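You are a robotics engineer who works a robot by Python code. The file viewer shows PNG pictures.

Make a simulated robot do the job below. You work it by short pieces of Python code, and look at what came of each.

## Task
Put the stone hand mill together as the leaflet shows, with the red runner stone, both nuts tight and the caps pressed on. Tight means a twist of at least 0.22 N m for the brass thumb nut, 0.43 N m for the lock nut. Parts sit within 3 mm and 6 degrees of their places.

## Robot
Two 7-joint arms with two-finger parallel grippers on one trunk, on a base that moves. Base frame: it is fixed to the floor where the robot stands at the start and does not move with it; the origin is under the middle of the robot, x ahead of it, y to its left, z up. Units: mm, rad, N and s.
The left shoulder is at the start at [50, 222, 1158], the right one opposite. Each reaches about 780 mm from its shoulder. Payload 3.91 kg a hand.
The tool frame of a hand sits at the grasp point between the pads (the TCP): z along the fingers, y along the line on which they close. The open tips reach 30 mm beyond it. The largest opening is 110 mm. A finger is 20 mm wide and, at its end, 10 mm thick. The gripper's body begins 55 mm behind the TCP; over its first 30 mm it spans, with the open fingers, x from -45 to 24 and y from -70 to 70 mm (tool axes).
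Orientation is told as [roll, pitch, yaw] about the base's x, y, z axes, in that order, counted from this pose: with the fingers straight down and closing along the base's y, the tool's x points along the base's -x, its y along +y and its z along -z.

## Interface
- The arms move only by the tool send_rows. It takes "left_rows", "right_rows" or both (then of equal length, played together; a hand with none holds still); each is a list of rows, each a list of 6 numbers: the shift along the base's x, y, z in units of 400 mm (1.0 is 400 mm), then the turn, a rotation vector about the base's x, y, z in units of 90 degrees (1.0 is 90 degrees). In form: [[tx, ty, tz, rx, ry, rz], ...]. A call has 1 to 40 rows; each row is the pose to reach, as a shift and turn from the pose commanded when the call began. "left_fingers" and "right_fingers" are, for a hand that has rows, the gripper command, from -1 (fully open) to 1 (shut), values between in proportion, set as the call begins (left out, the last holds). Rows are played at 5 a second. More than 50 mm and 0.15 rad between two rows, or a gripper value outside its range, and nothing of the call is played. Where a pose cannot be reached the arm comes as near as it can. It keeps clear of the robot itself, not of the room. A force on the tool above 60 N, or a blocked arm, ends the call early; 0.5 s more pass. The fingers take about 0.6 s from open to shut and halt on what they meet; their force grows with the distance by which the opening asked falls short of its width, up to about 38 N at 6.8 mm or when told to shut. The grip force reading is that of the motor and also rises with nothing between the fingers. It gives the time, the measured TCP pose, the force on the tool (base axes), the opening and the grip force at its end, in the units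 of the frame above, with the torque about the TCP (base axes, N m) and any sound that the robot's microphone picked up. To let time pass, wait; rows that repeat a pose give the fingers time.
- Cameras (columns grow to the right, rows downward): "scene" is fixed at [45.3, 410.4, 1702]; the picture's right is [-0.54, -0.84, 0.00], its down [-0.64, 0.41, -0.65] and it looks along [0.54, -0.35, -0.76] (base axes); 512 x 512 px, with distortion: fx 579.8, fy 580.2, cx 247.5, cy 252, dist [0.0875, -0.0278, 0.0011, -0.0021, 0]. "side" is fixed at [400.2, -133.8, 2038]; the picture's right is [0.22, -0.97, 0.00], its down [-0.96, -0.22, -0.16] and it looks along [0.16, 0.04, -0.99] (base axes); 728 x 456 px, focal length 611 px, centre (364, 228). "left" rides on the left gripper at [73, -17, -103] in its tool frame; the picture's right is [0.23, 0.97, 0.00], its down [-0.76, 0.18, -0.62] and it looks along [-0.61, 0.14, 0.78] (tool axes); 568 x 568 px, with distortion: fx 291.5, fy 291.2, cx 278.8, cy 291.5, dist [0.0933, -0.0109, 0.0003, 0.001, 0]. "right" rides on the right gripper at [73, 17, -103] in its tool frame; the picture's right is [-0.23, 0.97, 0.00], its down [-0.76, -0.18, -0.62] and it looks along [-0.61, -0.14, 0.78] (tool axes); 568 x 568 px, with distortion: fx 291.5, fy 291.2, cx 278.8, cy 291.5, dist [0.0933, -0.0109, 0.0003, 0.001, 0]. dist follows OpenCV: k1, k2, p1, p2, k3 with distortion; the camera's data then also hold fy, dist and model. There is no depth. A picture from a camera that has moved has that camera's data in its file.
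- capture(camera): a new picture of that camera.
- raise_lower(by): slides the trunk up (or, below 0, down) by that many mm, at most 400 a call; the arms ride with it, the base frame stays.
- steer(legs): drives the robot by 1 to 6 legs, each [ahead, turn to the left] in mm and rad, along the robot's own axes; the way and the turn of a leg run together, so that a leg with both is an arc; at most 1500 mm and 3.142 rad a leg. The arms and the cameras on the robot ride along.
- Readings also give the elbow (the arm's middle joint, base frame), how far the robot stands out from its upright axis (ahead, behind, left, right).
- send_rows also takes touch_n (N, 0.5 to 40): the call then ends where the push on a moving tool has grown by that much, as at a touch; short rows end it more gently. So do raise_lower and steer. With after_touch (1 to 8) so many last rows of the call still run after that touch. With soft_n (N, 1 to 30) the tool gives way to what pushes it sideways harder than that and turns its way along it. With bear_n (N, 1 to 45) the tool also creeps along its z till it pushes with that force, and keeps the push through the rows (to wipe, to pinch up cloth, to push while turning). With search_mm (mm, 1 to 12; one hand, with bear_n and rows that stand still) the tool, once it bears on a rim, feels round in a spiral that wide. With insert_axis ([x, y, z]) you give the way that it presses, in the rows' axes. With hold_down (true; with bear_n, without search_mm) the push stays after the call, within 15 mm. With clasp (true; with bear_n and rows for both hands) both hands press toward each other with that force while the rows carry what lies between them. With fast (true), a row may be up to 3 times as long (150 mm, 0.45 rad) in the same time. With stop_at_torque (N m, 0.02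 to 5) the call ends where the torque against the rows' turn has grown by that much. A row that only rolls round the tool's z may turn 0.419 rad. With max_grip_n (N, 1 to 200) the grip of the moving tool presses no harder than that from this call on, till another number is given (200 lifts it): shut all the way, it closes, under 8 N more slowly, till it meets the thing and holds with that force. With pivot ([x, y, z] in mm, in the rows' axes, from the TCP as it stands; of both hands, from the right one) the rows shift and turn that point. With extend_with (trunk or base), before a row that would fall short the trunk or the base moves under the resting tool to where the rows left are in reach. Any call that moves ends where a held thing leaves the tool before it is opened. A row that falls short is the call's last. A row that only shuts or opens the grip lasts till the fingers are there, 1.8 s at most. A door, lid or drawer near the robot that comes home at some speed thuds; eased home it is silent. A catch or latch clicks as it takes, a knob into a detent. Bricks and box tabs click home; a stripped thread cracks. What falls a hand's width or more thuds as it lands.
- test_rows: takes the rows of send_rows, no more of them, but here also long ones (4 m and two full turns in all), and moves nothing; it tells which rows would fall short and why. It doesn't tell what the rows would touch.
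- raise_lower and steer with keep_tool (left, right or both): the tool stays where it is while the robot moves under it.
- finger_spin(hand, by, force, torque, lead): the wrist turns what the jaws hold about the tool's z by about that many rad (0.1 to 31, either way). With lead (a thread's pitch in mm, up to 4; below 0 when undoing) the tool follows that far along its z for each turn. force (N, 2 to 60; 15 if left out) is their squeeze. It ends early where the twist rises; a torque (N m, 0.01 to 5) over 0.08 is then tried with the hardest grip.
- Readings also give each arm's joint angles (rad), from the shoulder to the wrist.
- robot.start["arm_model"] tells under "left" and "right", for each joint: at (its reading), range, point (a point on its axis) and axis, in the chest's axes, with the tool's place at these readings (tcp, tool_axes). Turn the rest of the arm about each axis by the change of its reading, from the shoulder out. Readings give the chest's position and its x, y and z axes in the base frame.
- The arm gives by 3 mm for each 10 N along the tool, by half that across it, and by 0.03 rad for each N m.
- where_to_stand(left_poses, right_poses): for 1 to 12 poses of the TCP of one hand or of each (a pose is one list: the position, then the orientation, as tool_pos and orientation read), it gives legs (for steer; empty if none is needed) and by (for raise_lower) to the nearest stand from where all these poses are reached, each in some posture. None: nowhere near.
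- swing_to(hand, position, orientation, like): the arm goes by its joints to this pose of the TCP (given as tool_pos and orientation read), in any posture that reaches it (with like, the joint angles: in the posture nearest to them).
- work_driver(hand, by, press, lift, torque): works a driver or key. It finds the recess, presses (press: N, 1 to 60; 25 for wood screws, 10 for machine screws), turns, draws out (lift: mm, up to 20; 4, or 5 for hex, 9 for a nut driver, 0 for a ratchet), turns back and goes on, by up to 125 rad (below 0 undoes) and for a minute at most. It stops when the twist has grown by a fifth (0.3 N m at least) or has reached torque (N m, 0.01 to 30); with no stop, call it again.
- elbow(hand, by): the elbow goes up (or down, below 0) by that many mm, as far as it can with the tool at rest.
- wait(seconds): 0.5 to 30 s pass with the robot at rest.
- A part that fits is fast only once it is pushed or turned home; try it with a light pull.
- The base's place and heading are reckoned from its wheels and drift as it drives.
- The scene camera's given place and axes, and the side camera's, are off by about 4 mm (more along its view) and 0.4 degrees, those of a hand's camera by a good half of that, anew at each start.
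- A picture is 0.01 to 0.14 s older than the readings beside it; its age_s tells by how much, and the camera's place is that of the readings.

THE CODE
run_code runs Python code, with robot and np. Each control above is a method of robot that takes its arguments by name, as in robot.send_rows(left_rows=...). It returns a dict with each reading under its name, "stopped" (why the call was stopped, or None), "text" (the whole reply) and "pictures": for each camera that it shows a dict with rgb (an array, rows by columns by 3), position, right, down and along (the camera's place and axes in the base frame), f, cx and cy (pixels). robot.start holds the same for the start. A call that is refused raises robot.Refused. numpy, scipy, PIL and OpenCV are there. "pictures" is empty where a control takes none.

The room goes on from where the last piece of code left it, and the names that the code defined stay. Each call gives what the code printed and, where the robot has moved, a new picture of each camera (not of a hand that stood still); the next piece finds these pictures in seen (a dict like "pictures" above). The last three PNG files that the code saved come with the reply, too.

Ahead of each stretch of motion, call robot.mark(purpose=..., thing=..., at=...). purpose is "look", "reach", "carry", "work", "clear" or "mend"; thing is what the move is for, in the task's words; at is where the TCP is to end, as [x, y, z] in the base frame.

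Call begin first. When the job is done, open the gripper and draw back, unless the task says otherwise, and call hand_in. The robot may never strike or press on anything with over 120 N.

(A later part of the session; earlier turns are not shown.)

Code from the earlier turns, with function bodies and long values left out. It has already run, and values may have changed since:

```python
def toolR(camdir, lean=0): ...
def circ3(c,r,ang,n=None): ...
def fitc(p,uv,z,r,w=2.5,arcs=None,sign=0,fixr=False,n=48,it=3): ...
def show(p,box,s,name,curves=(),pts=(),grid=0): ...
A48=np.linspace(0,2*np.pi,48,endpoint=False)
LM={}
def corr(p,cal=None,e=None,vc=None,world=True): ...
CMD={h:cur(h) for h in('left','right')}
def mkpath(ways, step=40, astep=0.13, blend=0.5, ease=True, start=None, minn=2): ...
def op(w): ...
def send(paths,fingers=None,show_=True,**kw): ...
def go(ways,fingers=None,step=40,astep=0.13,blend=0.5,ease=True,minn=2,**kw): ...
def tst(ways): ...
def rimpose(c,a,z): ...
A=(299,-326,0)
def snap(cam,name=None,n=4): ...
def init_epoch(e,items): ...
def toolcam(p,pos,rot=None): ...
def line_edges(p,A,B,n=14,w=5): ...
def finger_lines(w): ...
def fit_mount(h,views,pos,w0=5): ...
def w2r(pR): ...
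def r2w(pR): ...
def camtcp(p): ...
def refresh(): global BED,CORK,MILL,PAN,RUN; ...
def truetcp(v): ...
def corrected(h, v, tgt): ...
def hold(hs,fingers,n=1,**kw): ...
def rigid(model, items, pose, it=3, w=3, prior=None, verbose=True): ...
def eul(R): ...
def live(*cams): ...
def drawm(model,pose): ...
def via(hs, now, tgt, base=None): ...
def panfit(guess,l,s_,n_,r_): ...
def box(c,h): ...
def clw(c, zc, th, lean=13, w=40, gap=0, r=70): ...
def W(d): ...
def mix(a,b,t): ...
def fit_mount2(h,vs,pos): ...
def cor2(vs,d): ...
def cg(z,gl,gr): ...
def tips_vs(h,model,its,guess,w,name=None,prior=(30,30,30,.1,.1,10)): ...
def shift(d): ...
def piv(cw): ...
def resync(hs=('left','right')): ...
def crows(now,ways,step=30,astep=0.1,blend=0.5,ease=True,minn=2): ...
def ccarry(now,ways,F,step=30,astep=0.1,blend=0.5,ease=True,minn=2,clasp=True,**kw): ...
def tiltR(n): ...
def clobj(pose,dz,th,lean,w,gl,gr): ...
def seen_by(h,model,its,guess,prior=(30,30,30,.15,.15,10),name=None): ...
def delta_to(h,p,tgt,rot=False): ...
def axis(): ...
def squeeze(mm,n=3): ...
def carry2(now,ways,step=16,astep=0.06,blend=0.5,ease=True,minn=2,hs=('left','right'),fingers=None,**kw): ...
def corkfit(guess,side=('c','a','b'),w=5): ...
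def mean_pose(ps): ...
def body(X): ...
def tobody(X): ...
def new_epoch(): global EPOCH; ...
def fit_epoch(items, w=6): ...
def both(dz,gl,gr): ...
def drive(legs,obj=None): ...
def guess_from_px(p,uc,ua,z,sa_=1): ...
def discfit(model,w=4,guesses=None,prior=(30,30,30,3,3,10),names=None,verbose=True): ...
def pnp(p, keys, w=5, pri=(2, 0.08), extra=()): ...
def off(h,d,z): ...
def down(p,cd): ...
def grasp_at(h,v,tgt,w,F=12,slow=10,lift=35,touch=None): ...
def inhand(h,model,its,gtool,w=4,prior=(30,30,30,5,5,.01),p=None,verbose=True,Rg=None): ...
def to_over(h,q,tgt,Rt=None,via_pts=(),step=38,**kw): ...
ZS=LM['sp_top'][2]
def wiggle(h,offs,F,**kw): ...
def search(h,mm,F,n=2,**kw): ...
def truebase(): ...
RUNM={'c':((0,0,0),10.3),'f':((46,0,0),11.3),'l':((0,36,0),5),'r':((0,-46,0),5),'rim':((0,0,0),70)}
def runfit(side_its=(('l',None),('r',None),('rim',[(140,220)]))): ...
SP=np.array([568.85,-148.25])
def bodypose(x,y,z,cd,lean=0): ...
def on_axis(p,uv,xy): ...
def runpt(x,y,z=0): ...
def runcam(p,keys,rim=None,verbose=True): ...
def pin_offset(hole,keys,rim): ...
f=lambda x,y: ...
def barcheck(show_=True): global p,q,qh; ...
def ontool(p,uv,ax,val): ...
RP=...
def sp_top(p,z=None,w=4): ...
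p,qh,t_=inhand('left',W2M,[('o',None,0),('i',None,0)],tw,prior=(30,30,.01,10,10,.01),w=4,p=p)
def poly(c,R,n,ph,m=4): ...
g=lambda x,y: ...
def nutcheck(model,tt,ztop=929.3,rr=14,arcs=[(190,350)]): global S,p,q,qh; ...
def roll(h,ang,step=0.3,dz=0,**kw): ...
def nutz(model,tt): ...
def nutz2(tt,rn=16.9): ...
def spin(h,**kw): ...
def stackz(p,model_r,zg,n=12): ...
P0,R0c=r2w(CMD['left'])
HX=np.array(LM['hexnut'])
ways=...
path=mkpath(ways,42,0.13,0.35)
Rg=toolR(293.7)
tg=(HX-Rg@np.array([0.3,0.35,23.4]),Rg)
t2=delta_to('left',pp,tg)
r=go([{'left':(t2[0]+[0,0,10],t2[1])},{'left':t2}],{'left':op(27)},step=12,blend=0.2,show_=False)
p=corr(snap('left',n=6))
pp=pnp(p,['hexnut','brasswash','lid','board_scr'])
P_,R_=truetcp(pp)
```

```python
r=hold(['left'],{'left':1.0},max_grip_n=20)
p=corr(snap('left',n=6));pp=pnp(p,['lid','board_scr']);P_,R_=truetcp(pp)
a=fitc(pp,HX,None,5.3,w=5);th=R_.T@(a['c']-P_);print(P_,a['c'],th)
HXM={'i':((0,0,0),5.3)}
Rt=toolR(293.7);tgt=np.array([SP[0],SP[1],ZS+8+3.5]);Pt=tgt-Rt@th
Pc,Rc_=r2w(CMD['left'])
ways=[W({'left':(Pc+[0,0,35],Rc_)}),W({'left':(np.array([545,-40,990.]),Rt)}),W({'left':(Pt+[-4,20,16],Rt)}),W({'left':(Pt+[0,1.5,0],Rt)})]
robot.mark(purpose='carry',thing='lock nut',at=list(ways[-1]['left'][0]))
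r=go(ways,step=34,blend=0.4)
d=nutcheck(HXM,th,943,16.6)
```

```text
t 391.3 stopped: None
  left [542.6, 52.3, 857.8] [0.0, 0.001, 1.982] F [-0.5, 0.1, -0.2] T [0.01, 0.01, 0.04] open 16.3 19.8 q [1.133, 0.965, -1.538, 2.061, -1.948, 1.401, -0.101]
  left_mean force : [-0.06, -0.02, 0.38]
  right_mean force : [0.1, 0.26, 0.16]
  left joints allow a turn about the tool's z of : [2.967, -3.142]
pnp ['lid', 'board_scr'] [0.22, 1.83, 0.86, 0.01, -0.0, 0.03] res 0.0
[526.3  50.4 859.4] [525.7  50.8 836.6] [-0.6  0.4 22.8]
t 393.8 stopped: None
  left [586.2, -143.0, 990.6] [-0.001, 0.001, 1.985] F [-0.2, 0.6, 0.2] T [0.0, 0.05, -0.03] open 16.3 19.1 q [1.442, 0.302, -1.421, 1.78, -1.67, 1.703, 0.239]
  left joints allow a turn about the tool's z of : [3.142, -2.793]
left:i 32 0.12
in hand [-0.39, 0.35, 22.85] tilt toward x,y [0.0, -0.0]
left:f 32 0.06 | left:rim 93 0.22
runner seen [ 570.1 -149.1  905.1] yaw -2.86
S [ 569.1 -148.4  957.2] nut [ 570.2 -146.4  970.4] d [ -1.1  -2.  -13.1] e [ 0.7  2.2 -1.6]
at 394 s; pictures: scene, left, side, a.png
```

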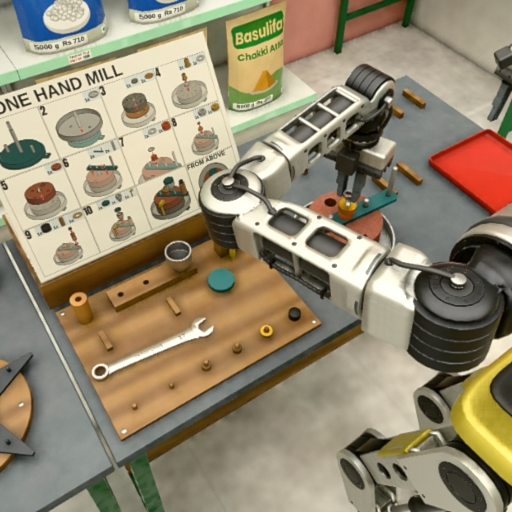

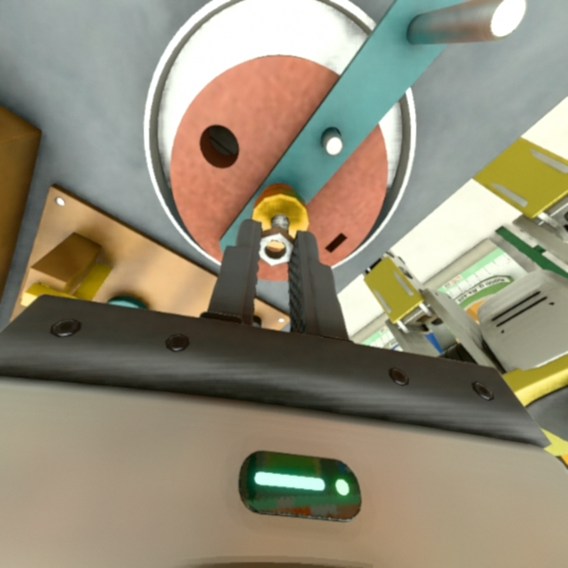

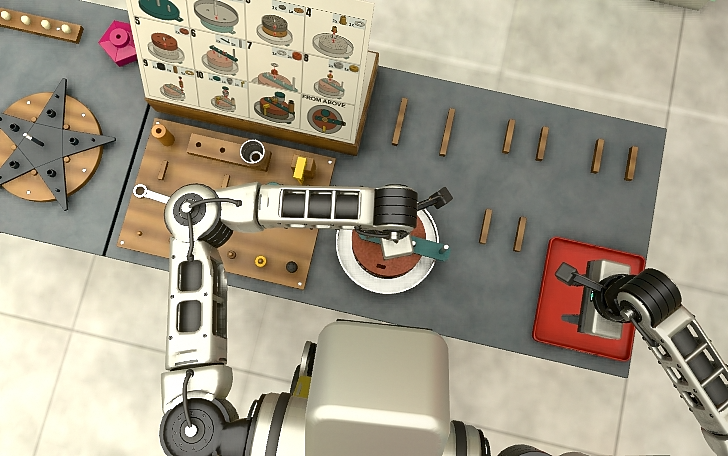

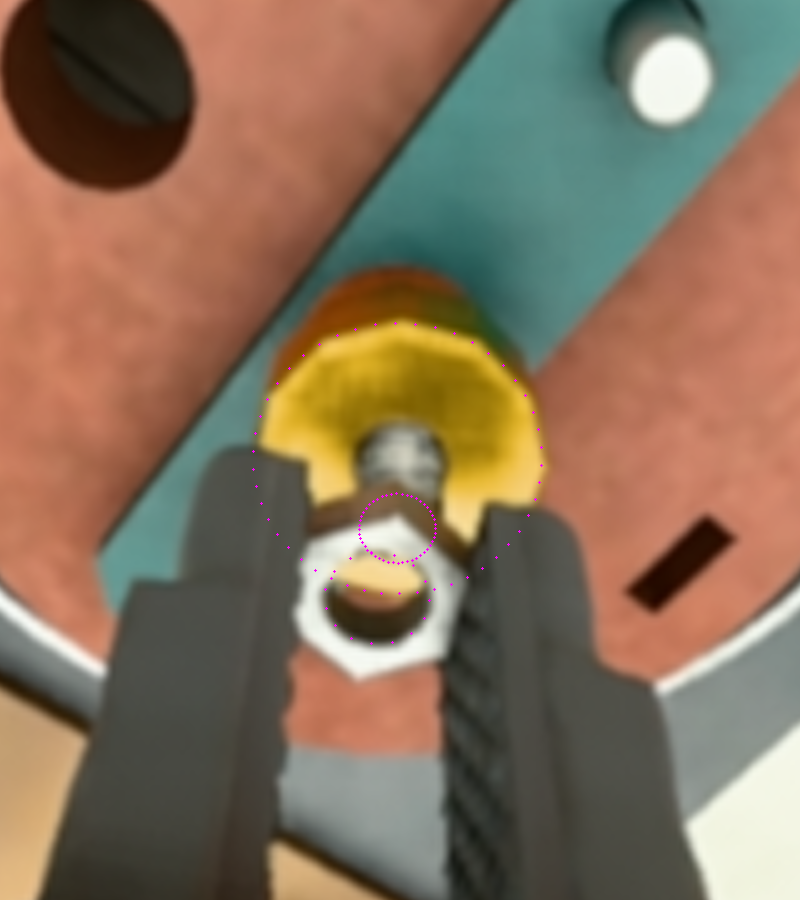

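```python
r=go([shift({'left':(d[0],d[1],-2)}),shift({'left':(d[0],d[1],-4)}),shift({'left':(d[0],d[1],-18)})],step=2.5,blend=0.1,ease=False,touch_n=4)
p=corr(snap('left',n=8));P_,R_=truetcp(p);q=runcam(p,['f'],[(0,360)]);S=np.array([*(SP[:2]+q[0][:2]-RP[0][:2]),ZS+q[0][2]-RP[0][2]]);N=P_+R_@np.array([-0.45,0.35,22.85]);d=S-N;print(d)
show(p,(230,190,330,290),8,'a.png',[circ3(S,4.1,A48),circ3(N,5.3,A48)])
```

```text
t 395.9 stopped: stopped in row 8 (left hand): the force on the tool changed by as much as was asked; the commanded pose now lies on the row's line, as far along as the tool got
  left [584.7, -147.0, 980.5] [-0.003, 0.0, 1.987] F [0.2, 2.9, 0.9] T [0.02, -0.03, -0.03] open 16.3 19.8 q [1.421, 0.293, -1.44, 1.778, -1.696, 1.684, 0.244]
  left joints allow a turn about the tool's z of : [3.142, -2.793]
  stopped in row 8 (left hand) : the force on the tool changed by as much as was asked; the commanded pose now lies on the row's line, as far along as the tool got
left:f 32 0.05 | left:rim 88 0.30
runner seen [ 569.5 -149.7  905.5] yaw -2.77
[-0.1  0.7 -0.4]
at 396 s; pictures: scene, left, side, a.png
```

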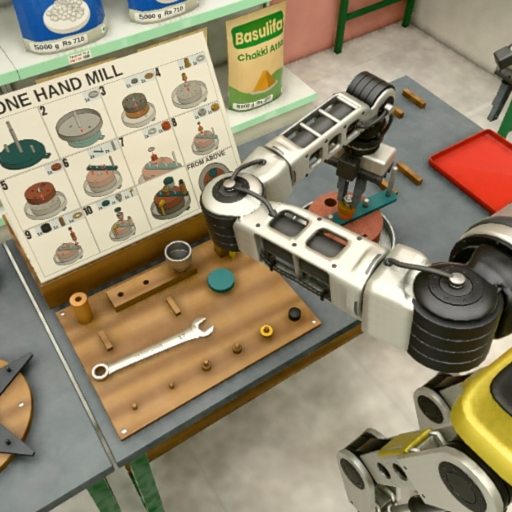

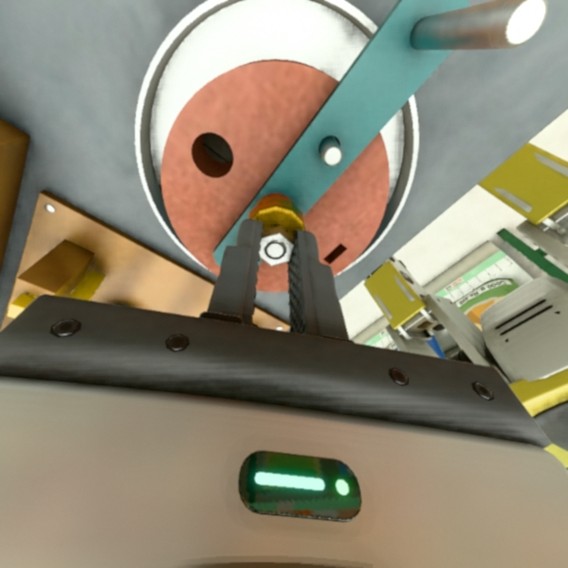

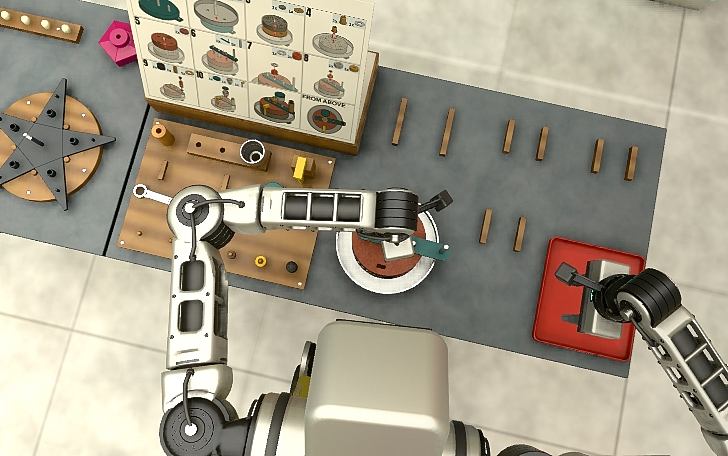

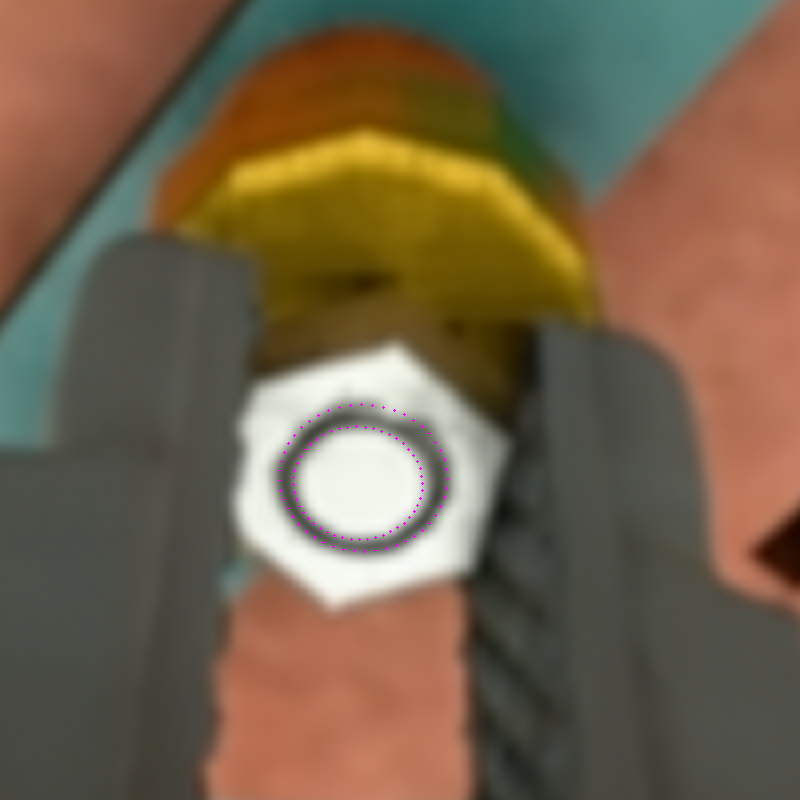

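```python
robot.mark(purpose='work',thing='lock nut',at=list(CMD['left'][0]-[0,0,6]))
r=go([shift({'left':(-0.4,1.4,0.3)})],{'left':op(24)},minn=3)
p=corr(snap('left',n=8));P_,R_=truetcp(p);q=runcam(p,['f'],[(0,360)]);S=np.array([*(SP[:2]+q[0][:2]-RP[0][:2]),ZS+q[0][2]-RP[0][2]])
a=fitc(p,S,None,4.1,w=2.5);print(R_.T@(S-P_),R_.T@(a['c']-P_),a['r'])
show(p,(230,190,330,290),8,'a.png',[circ3(S,4.1,A48),poly(S,9.8,6,53.7)])
```

```text
t 397.3 stopped: None
  left [583.7, -145.6, 980.1] [-0.003, 0.001, 1.985] F [0.5, 0.4, -1.0] T [-0.02, -0.01, 0.01] open 24.0 0.1 q [1.419, 0.298, -1.44, 1.784, -1.696, 1.682, 0.246]
  left joints allow a turn about the tool's z of : [3.142, -2.793]
left:f 32 0.04 | left:rim 90 0.22
runner seen [ 569.9 -149.4  904.8] yaw -2.81
[-0.2 -0.5 23.3] [-0.3 -0.2 23.3] 4.039012435389679
at 397 s; pictures: scene, left, side, a.png
```

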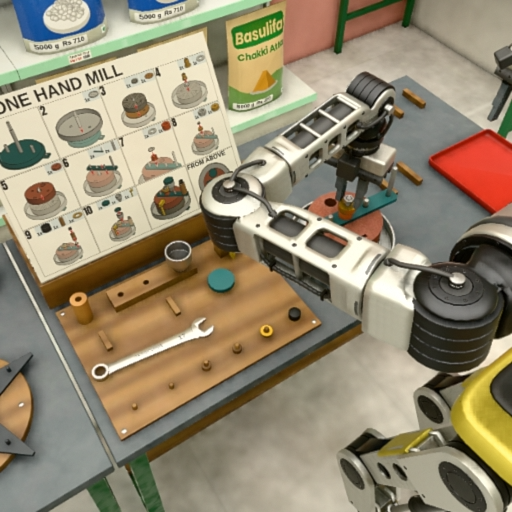

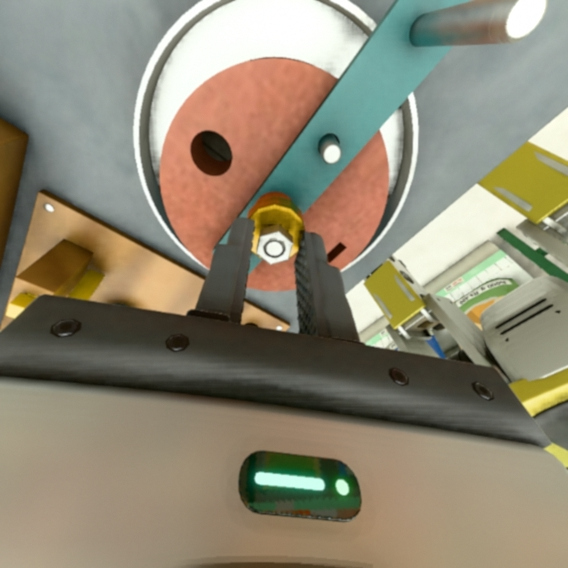

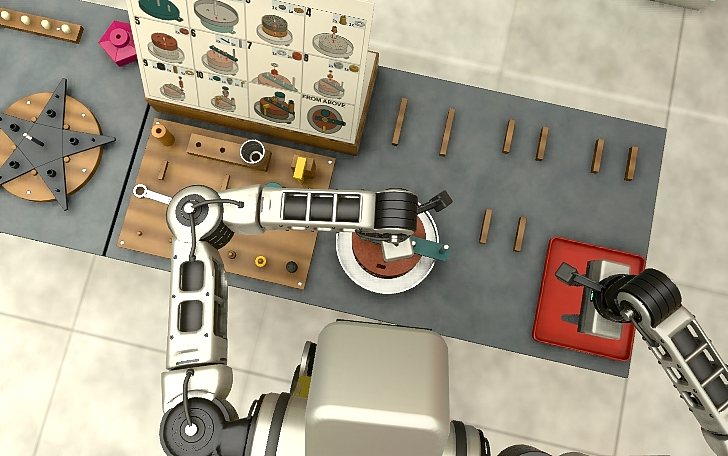

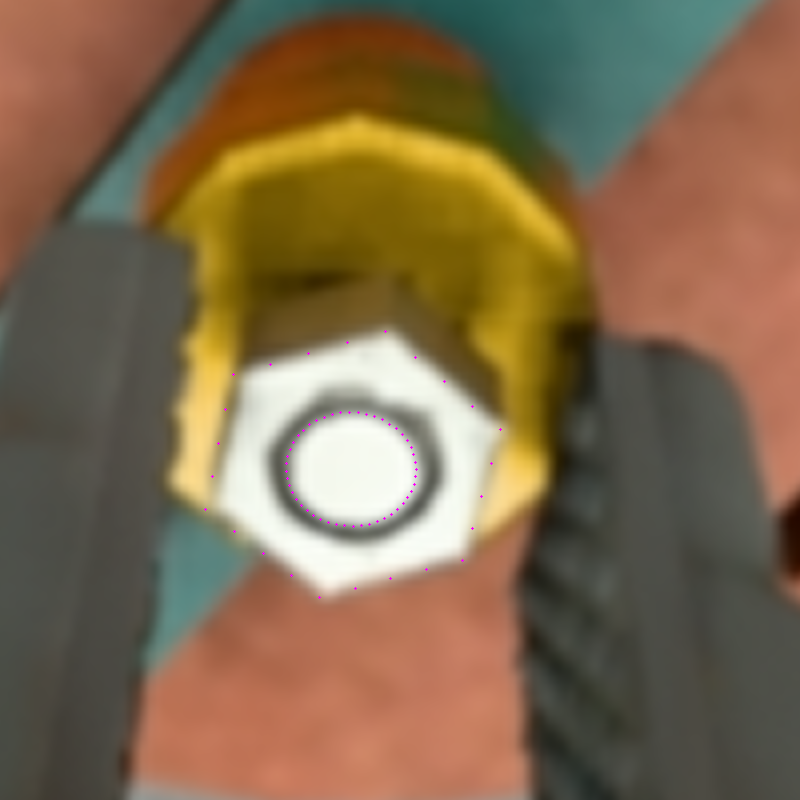

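```python
r=spin('left',by=31,force=15,torque=0.56,lead=1.5)
def lockcheck():
    global p
    p=corr(snap('left',n=8));P_,R_=truetcp(p)
    q=rigid(RUNM,[(p,'rim',[(0,360)],0)],RP,w=5,it=4,prior=[30,30,30,.02,.02,.01],verbose=False)
    S=np.array([*(SP[:2]+q[0][:2]-RP[0][:2]),ZS+q[0][2]-RP[0][2]]);a=fitc(p,S,None,4.1,w=3);print('spindle in tool',R_.T@(S-P_),R_.T@(a['c']-P_))
    show(p,(230,190,330,290),8,'a.png',[circ3(a['c'],4.1,A48),circ3(a['c']-[0,0,6.9],9.8,A48)]);return a['c']
Sx=lockcheck()
```

```text
t: 460.2
left_tool_pos: [585.3, -145.2, 977.7]
left_orientation: [-0.004, 0.004, -0.801]
left_ft_force: [0.0, 0.7, 0.0]
left_mean force: [-0.04, -0.1, 0.02]
left_ft_torque: [0.02, -0.03, 0.0]
left_opening: 26.6
left_gripper_force: 0.0
left_joint angles: [1.494, 0.3, -1.529, 1.772, -1.635, 1.604, -2.539]
left_elbow: [516.3, 134.1, 1159.2]
right_tool_pos: [535.3, -467.2, 1038.2]
right_orientation: [-0.002, 0.146, -1.549]
right_ft_force: [-0.4, -0.2, 0.2]
right_mean force: [0.3, 0.06, 0.23]
right_ft_torque: [-0.04, -0.01, -0.03]
right_opening: 49.6
right_gripper_force: 0.1
right_joint angles: [1.51, 1.487, -1.33, 2.232, -1.361, 1.613, -0.764]
right_elbow: [326.3, -690.6, 1180.6]
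trunk travel left (down, up): [-423.0, 60.0]
robot x, y, heading: [195.3, -177.4, 0.064]
stands out: [447.0, 293.0, 342.0, 580.0]
chest position: [200.2, -178.1, 1181.1]
chest axes: [[0.9978, 0.066, 0.0], [-0.066, 0.9978, 0.0], [0.0, 0.0, 1.0]]
fingers rolled: 15.359
strokes: 10
spindle in tool [ 0.3  0.7 21.2] [-0.4  0.4 21.2]
at 460 s; pictures: scene, left, side, a.png
```

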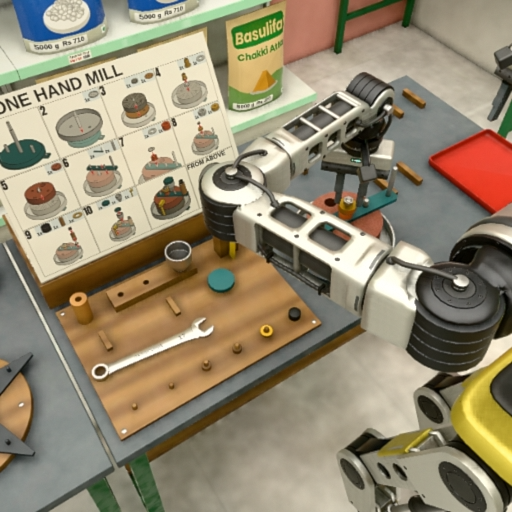

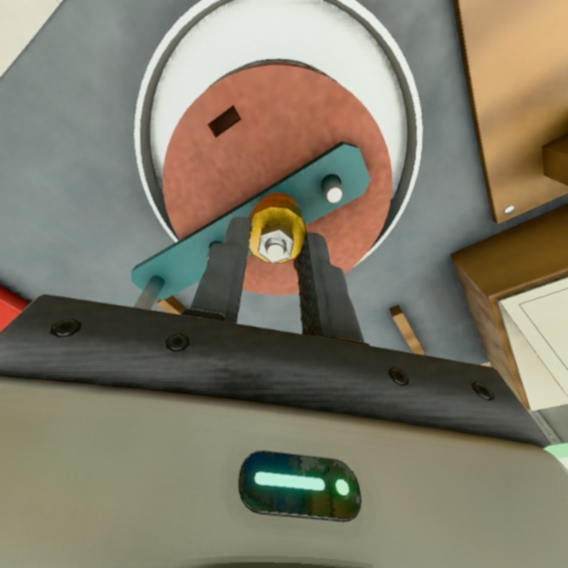

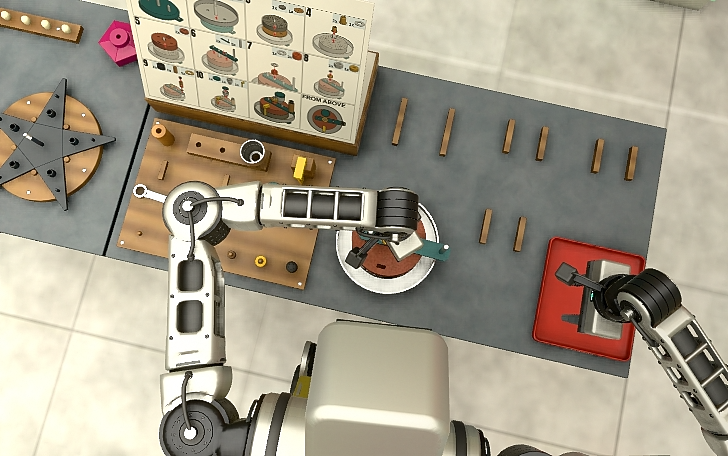

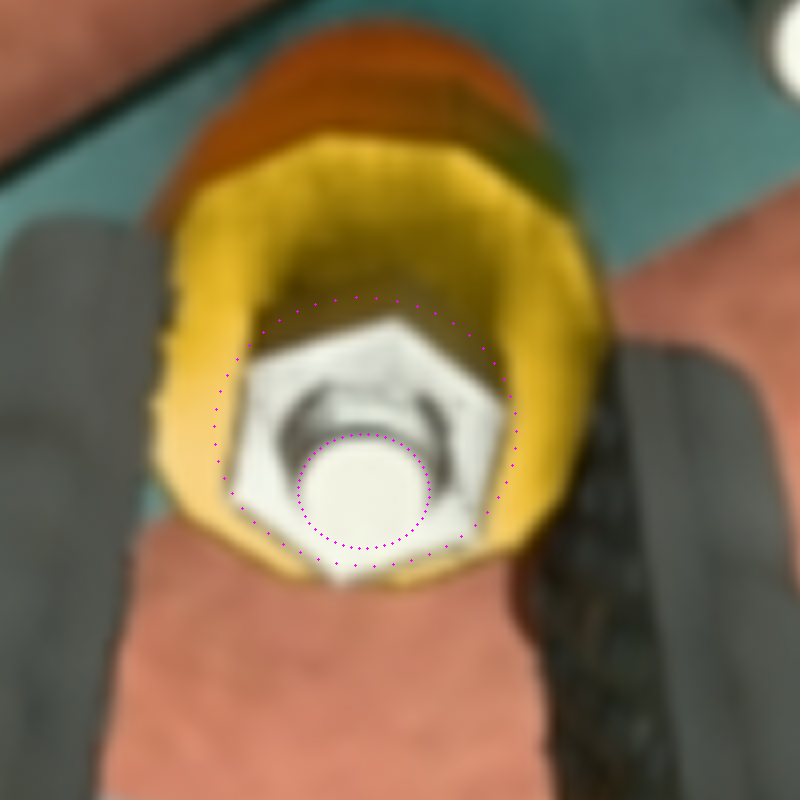

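```python
r=go([shift({'left':(0,0,-1.9)})],minn=1,show_=False)
r=spin('left',by=20,force=15,torque=0.56,lead=1.5)
Sx=lockcheck()
```

```text
t: 531.4
left_tool_pos: [584.9, -146.6, 974.7]
left_orientation: [0.004, 0.006, -0.009]
left_ft_force: [-0.8, 0.4, -0.5]
left_mean force: [0.17, 0.0, -0.1]
left_ft_torque: [-0.03, -0.01, 0.02]
left_opening: 26.9
left_gripper_force: 0.1
left_joint angles: [1.478, 0.298, -1.524, 1.768, -1.649, 1.613, -1.752]
left_elbow: [516.6, 136.0, 1155.3]
right_tool_pos: [535.3, -467.2, 1038.2]
right_orientation: [-0.002, 0.146, -1.549]
right_ft_force: [-0.1, -0.6, -0.7]
right_mean force: [-0.02, -0.32, 0.02]
right_ft_torque: [-0.05, -0.01, 0.01]
right_opening: 49.6
right_gripper_force: 0.2
right_joint angles: [1.51, 1.487, -1.33, 2.232, -1.361, 1.613, -0.764]
right_elbow: [326.3, -690.6, 1180.6]
trunk travel left (down, up): [-423.0, 60.0]
robot x, y, heading: [195.3, -177.4, 0.064]
stands out: [435.0, 293.0, 341.0, 580.0]
chest position: [200.2, -178.1, 1181.1]
chest axes: [[0.9978, 0.066, 0.0], [-0.066, 0.9978, 0.0], [0.0, 0.0, 1.0]]
fingers rolled: 14.242
strokes: 8
stopped: it turns too hard, or the strokes slip, at about 0.53 N m
spindle in tool [-0.3  0.9 17.3] [-1.5  0.5 17.3]
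at 531 s; pictures: scene, left, side, a.png
```

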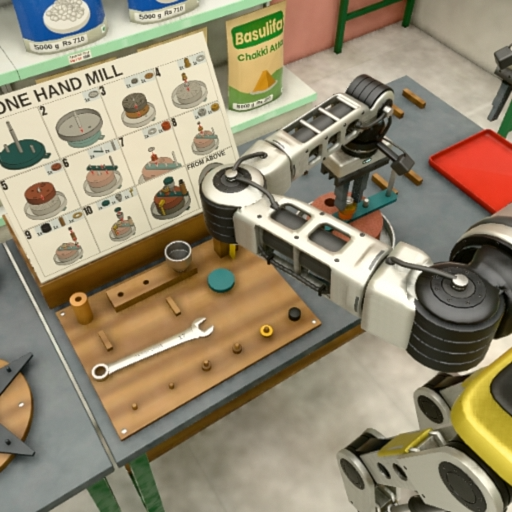

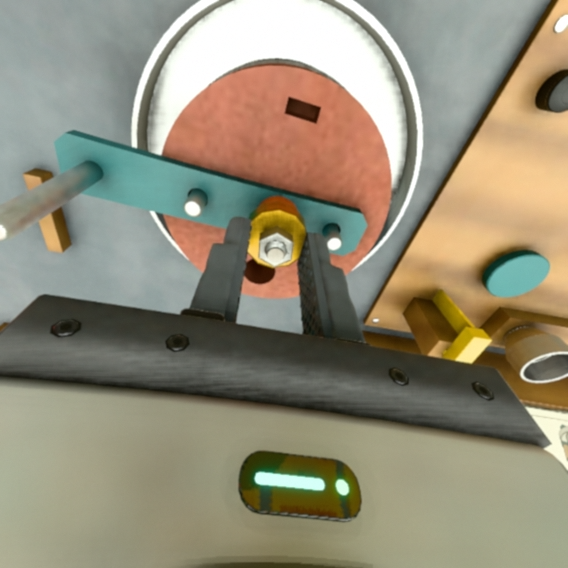

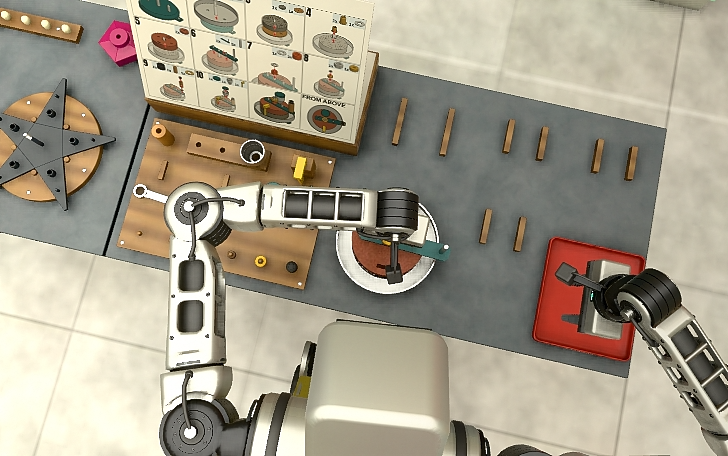

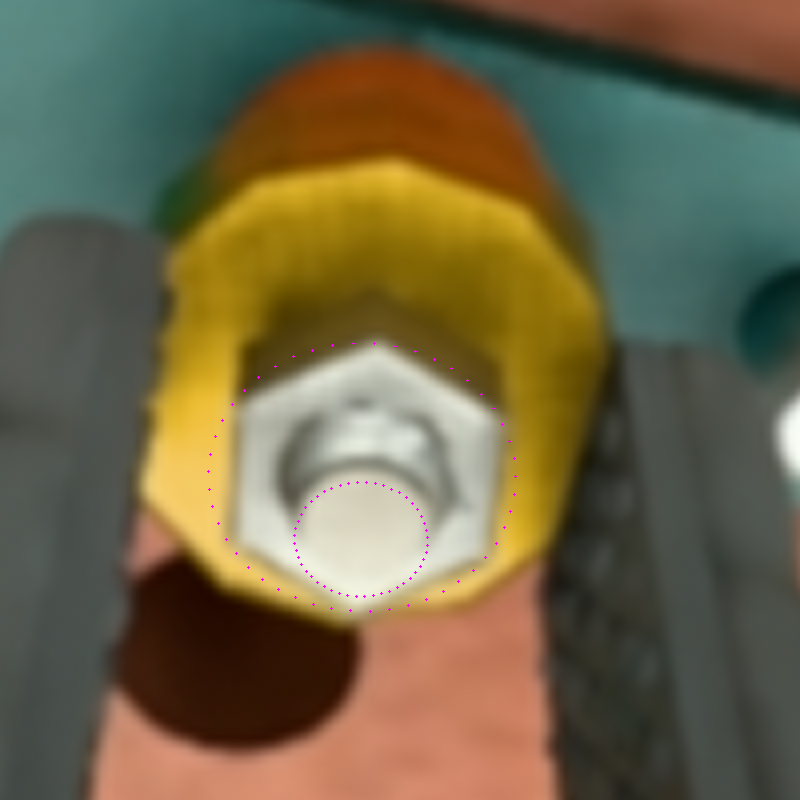

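```python
P0,R0c=r2w(CMD['left']);BW=np.array(LM['brasswash'])
ways=[W({'left':(P0+[0,0,28],R0c)}),W({'left':down([520,-40,1000],225)}),W({'left':down(BW+[0,-5,100],266)}),W({'left':down(BW+[0,0,25.5+26],270)})]
print(tst(ways))
robot.mark(purpose='reach',thing='brass washer',at=list(ways[-1]['left'][0]))
r=go(ways,{'left':op(33)},step=42,blend=0.35)
p=corr(snap('left','bwA',n=6));pp=pnp(p,['brasswash','lid','board_scr']);P_,R_=truetcp(pp);print(P_,R_.T@(BW-P_))
show(pp,(200,60,360,310),4,'a.png',[circ3(BW,11,A48),circ3(BW,5.4,A48)],grid=20)
```

```text
every row is in reach
t 535.0 stopped: None
  left [494.6, 89.7, 889.5] [-0.001, 0.002, 1.572] F [-0.8, 0.3, 0.2] T [-0.01, 0.0, -0.02] open 33.1 0.0 q [1.189, 1.197, -1.555, 2.265, -1.897, 1.398, -0.543]
  left joints allow a turn about the tool's z of : [2.443, -3.491]
pnp ['brasswash', 'lid', 'board_scr'] [-0.87, 1.8, 0.62, -0.01, -0.03, -0.08] res 0.66
[480.5  87.9 890.3] [ 1.1  1.  51.3]
at 535 s; pictures: scene, left, side, a.png
```

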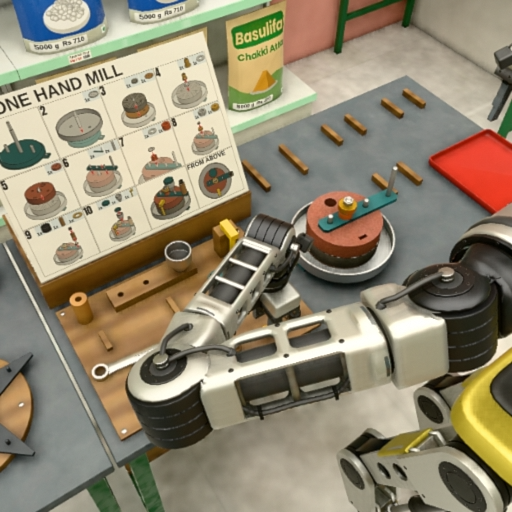

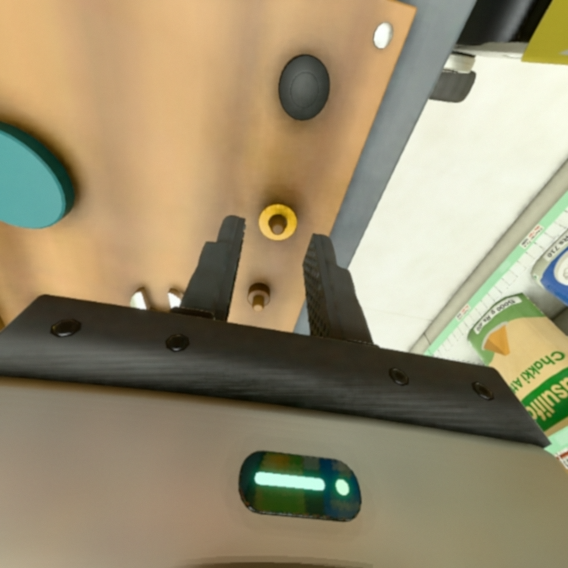

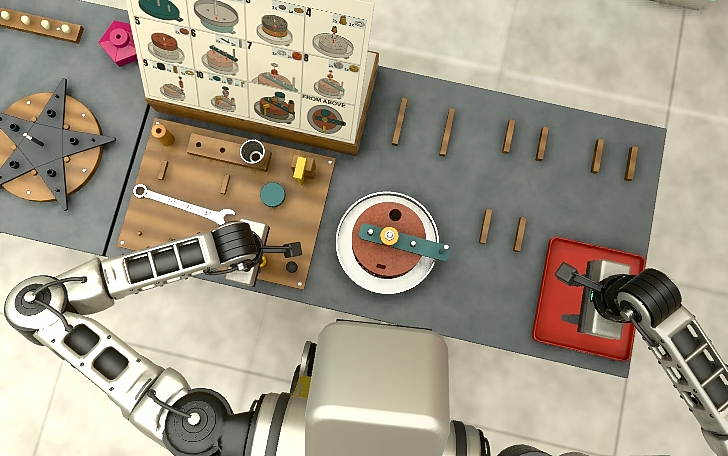

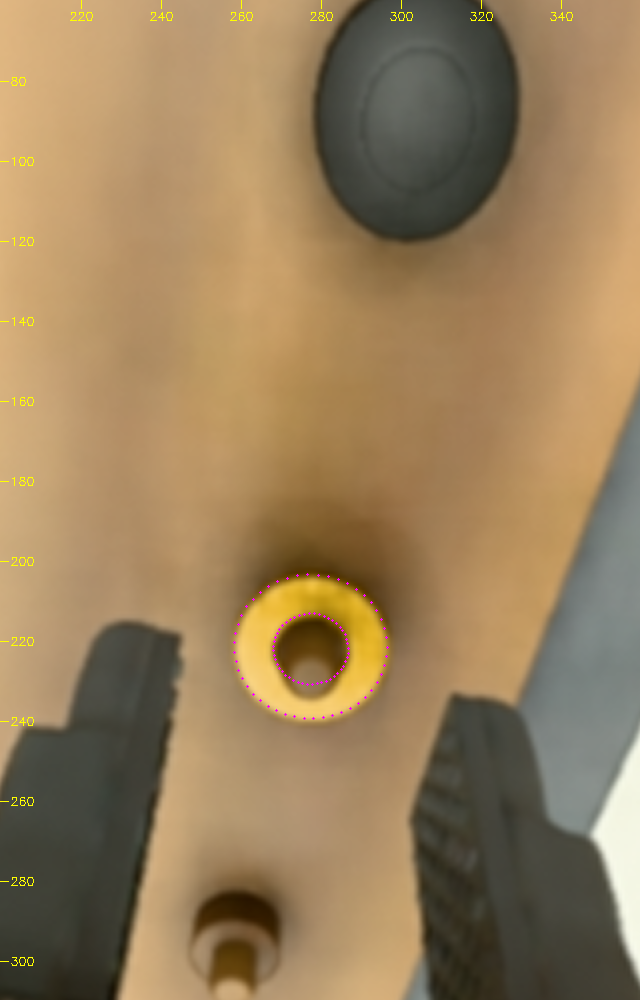

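```python
Rg=toolR(270);a=fitc(pp,BW,None,11,w=3);tg=(a['c']-Rg@np.array([0.3,0.35,25.6]),Rg)
robot.mark(purpose='reach',thing='brass washer',at=list(w2r(tg)[0]))
r=grasp_at('left',pp,tg,33,F=14)
p=corr(snap('left','bwB',n=6));pp=pnp(p,['lid','board_scr']);P_,R_=truetcp(pp)
a=fitc(pp,BW,None,11,w=3,arcs=[(50,130),(200,340)],fixr=True);tb=R_.T@(a['c']-P_);print(P_,a['c'],tb)
show(pp,(220,190,340,310),6,'a.png',[circ3(a['c'],11,A48),circ3(a['c'],5.4,A48)])
ps=corr(snap('side',n=8));pc=corr(snap('scene',n=8))
AX=fitc(ps,runpt(0,-100)+[0,0,75.7],None,4,w=2.5)['c'];print(AX,fitc(pc,AX,None,4,w=2.5)['c'])
```

```text
t 537.5 stopped: None
  left [494.6, 88.2, 863.3] [-0.001, 0.002, 1.572] F [-0.2, -0.6, -0.5] T [0.02, 0.02, -0.01] open 21.3 10.9 q [1.19, 1.175, -1.644, 2.236, -1.955, 1.332, -0.524]
  left_mean force : [0.04, -0.01, 0.02]
  right_mean force : [-0.05, -0.06, 0.03]
  left joints allow a turn about the tool's z of : [2.443, -3.491]
pnp ['lid', 'board_scr'] [0.04, 0.37, 1.5, 0.0, -0.0, -0.09] res 0.0
[478.9  85.8 865.1] [478.5  87.2 839. ] [-1.5  0.4 26.1]
[ 566.4 -248.5  981.4] [ 565.7 -249.3  981.4]
at 538 s; pictures: scene, left, side, a.png
```

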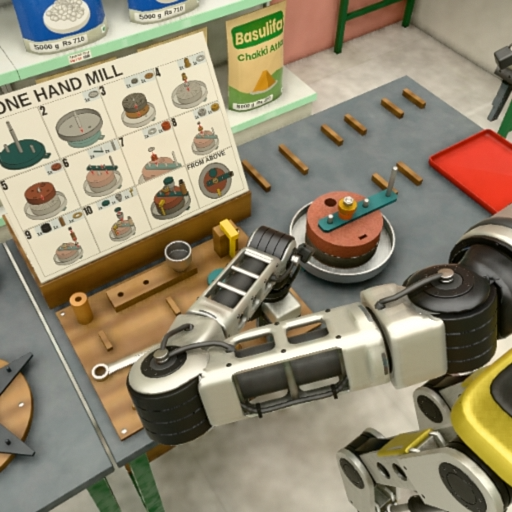

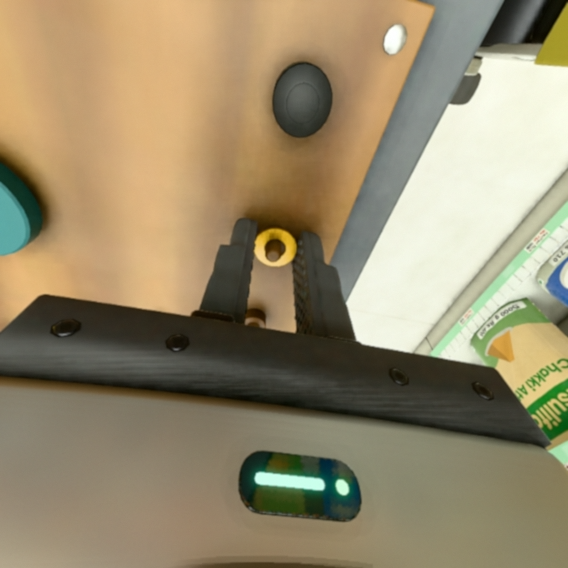

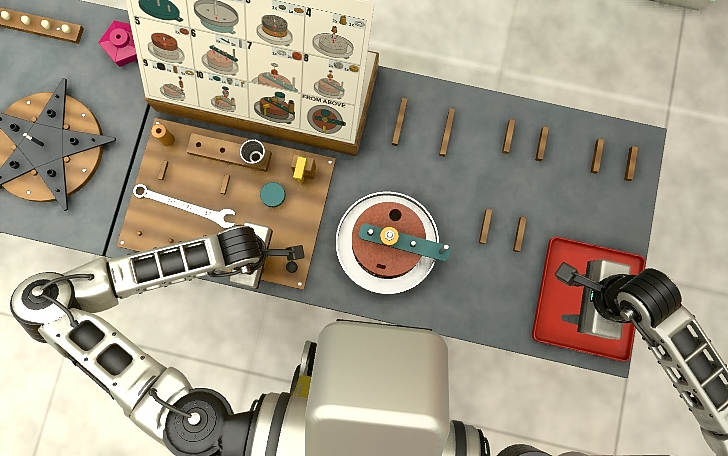

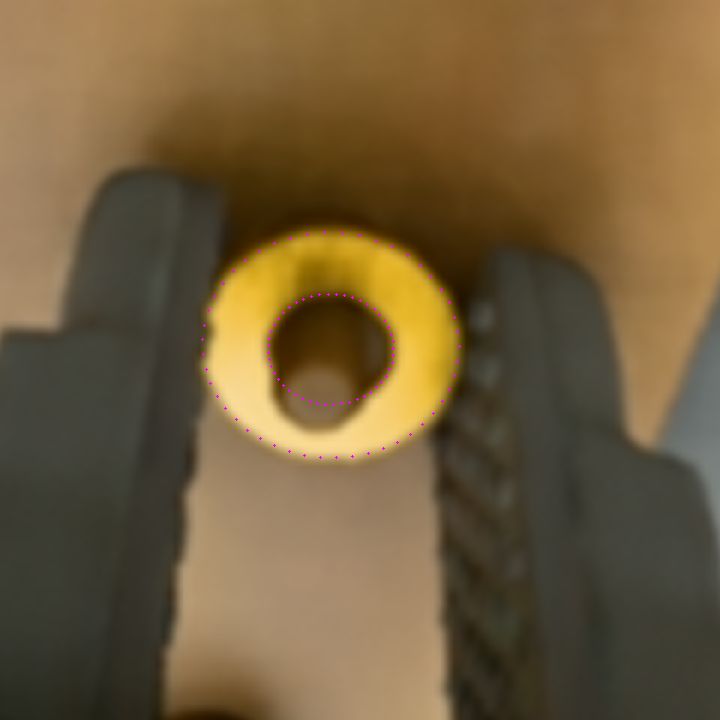

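```python
BWM={'o':((0,0,0),11.0),'i':((0,0,0),5.4)}
Rt=toolR(270);tgt=AX+[0,10,2+8];Pt=tgt-Rt@tb
Pc,Rc_=r2w(CMD['left'])
ways=[W({'left':(Pc+[0,0,40],Rc_)}),W({'left':(np.array([520,-60,1012.]),Rt)}),W({'left':(Pt+[-4,30,14],Rt)}),W({'left':(Pt,Rt)})]
print(tst(ways+[W({'left':(Pt+[0,-10,-80],Rt)})]))
robot.mark(purpose='carry',thing='brass washer',at=list(ways[-1]['left'][0]+[0,-10,-76]))
r=go(ways,step=36,blend=0.4)
def axcheck(model,keys,tg_,top=True):
    global p,qh,q,A
    p=corr(snap('left',n=8));P_,R_=truetcp(p)
    p,qh,t_=inhand('left',model,keys,tg_,prior=(30,30,.01,5,5,.01),w=3,p=p)
    q=rigid(RUNM,[(p,'rim',[(180,360)],0),(p,'f',None,0)],RP,w=5,it=4,prior=[30,30,30,.02,.02,10]);print('runner',q[0],eul(q[1])[2])
    A=AX+(q[0]-RP[0])
    cs=[]
    if top:
        a=fitc(p,A,None,4.0,w=4);print('axle by runner',A,'direct',a['c'],a['r']);A=a['c']
    print('d',A-qh[0]);show(p,(200,150,360,330),5,'a.png',drawm(model,qh)+[circ3(A,4,A48)]+drawm(RUNM,q));return A-qh[0]
d=axcheck(BWM,[('o',None,0),('i',None,0)],tb)
```

```text
every row is in reach
t 540.8 stopped: None
  left [583.3, -234.1, 1017.7] [0.0, 0.0, 1.572] F [0.2, -0.2, -0.3] T [-0.02, 0.01, 0.02] open 21.3 11.5 q [1.55, 0.007, -1.461, 1.536, -1.595, 1.679, -0.11]
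  left joints allow a turn about the tool's z of : [2.793, -3.142]
left:o 31 0.16 | left:i 32 0.06
in hand [-1.59, 0.5, 26.13] tilt toward x,y [0.9, -1.3]
left:rim 41 0.17 | left:f 26 0.05
runner [ 572.  -149.6  905.6] -2.61
axle by runner [ 568.5 -249.1  981.3] direct [ 566.9 -248.8  981.3] 3.9265975098469648
d [ -2.  -12.3 -12.4]
at 541 s; pictures: scene, left, side, a.png
```

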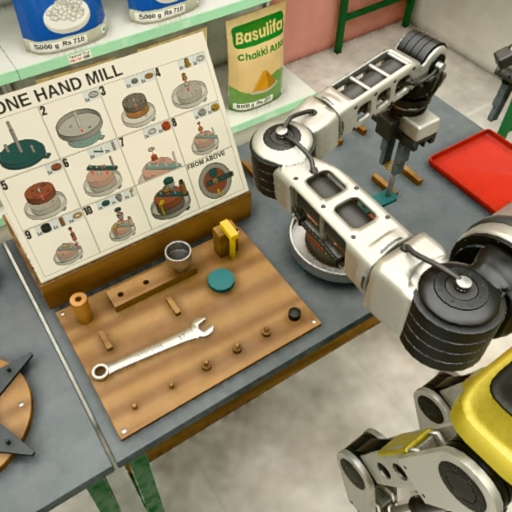

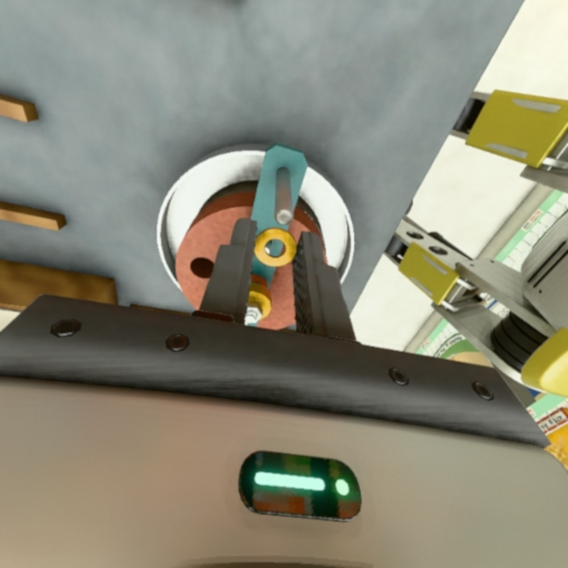

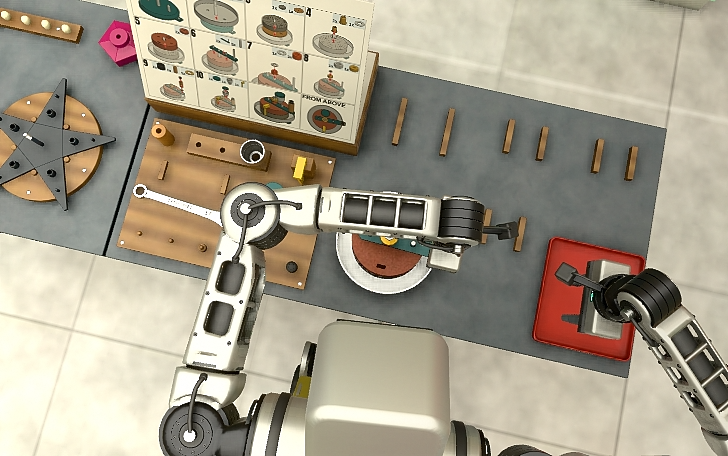

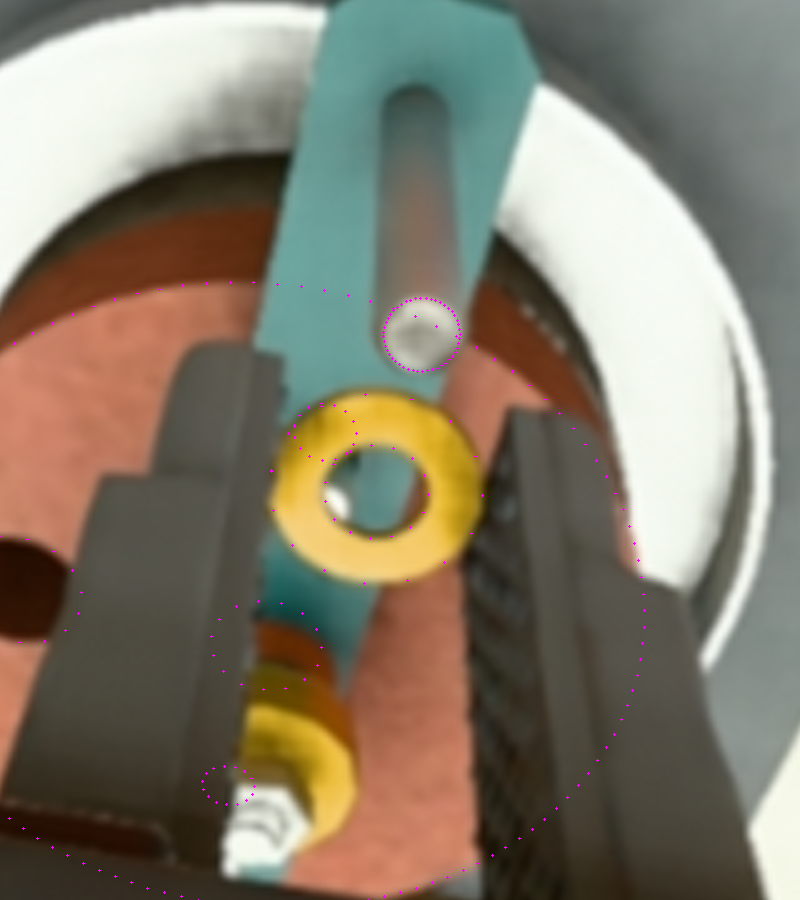

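```python
r=go([shift({'left':(d[0],d[1],-8.4)})],step=8,show_=False)
p=corr(snap('left',n=8));P_,R_=truetcp(p);tb=np.array([-1.59,0.5,26.13]);N=P_+R_@tb
q=rigid(RUNM,[(p,'rim',[(180,360)],0),(p,'f',None,0)],RP,w=5,it=4,prior=[30,30,30,.02,.02,10]);A2=AX+(q[0]-RP[0])+np.array([-1.6,0.3,0]);print(A2-N)
show(p,(245,215,305,275),13,'a.png',[circ3(N,5.4,A48),circ3(A2,4,A48)])
show(p,(200,130,360,310),5,'b.png',[circ3(A2-[0,0,69.5],5,A48)])
```

```text
left:rim 41 0.26 | left:f 24 0.05
[ 0.   2.7 -4.4]
at 542 s; pictures: scene, left, side, a.png, b.png
```

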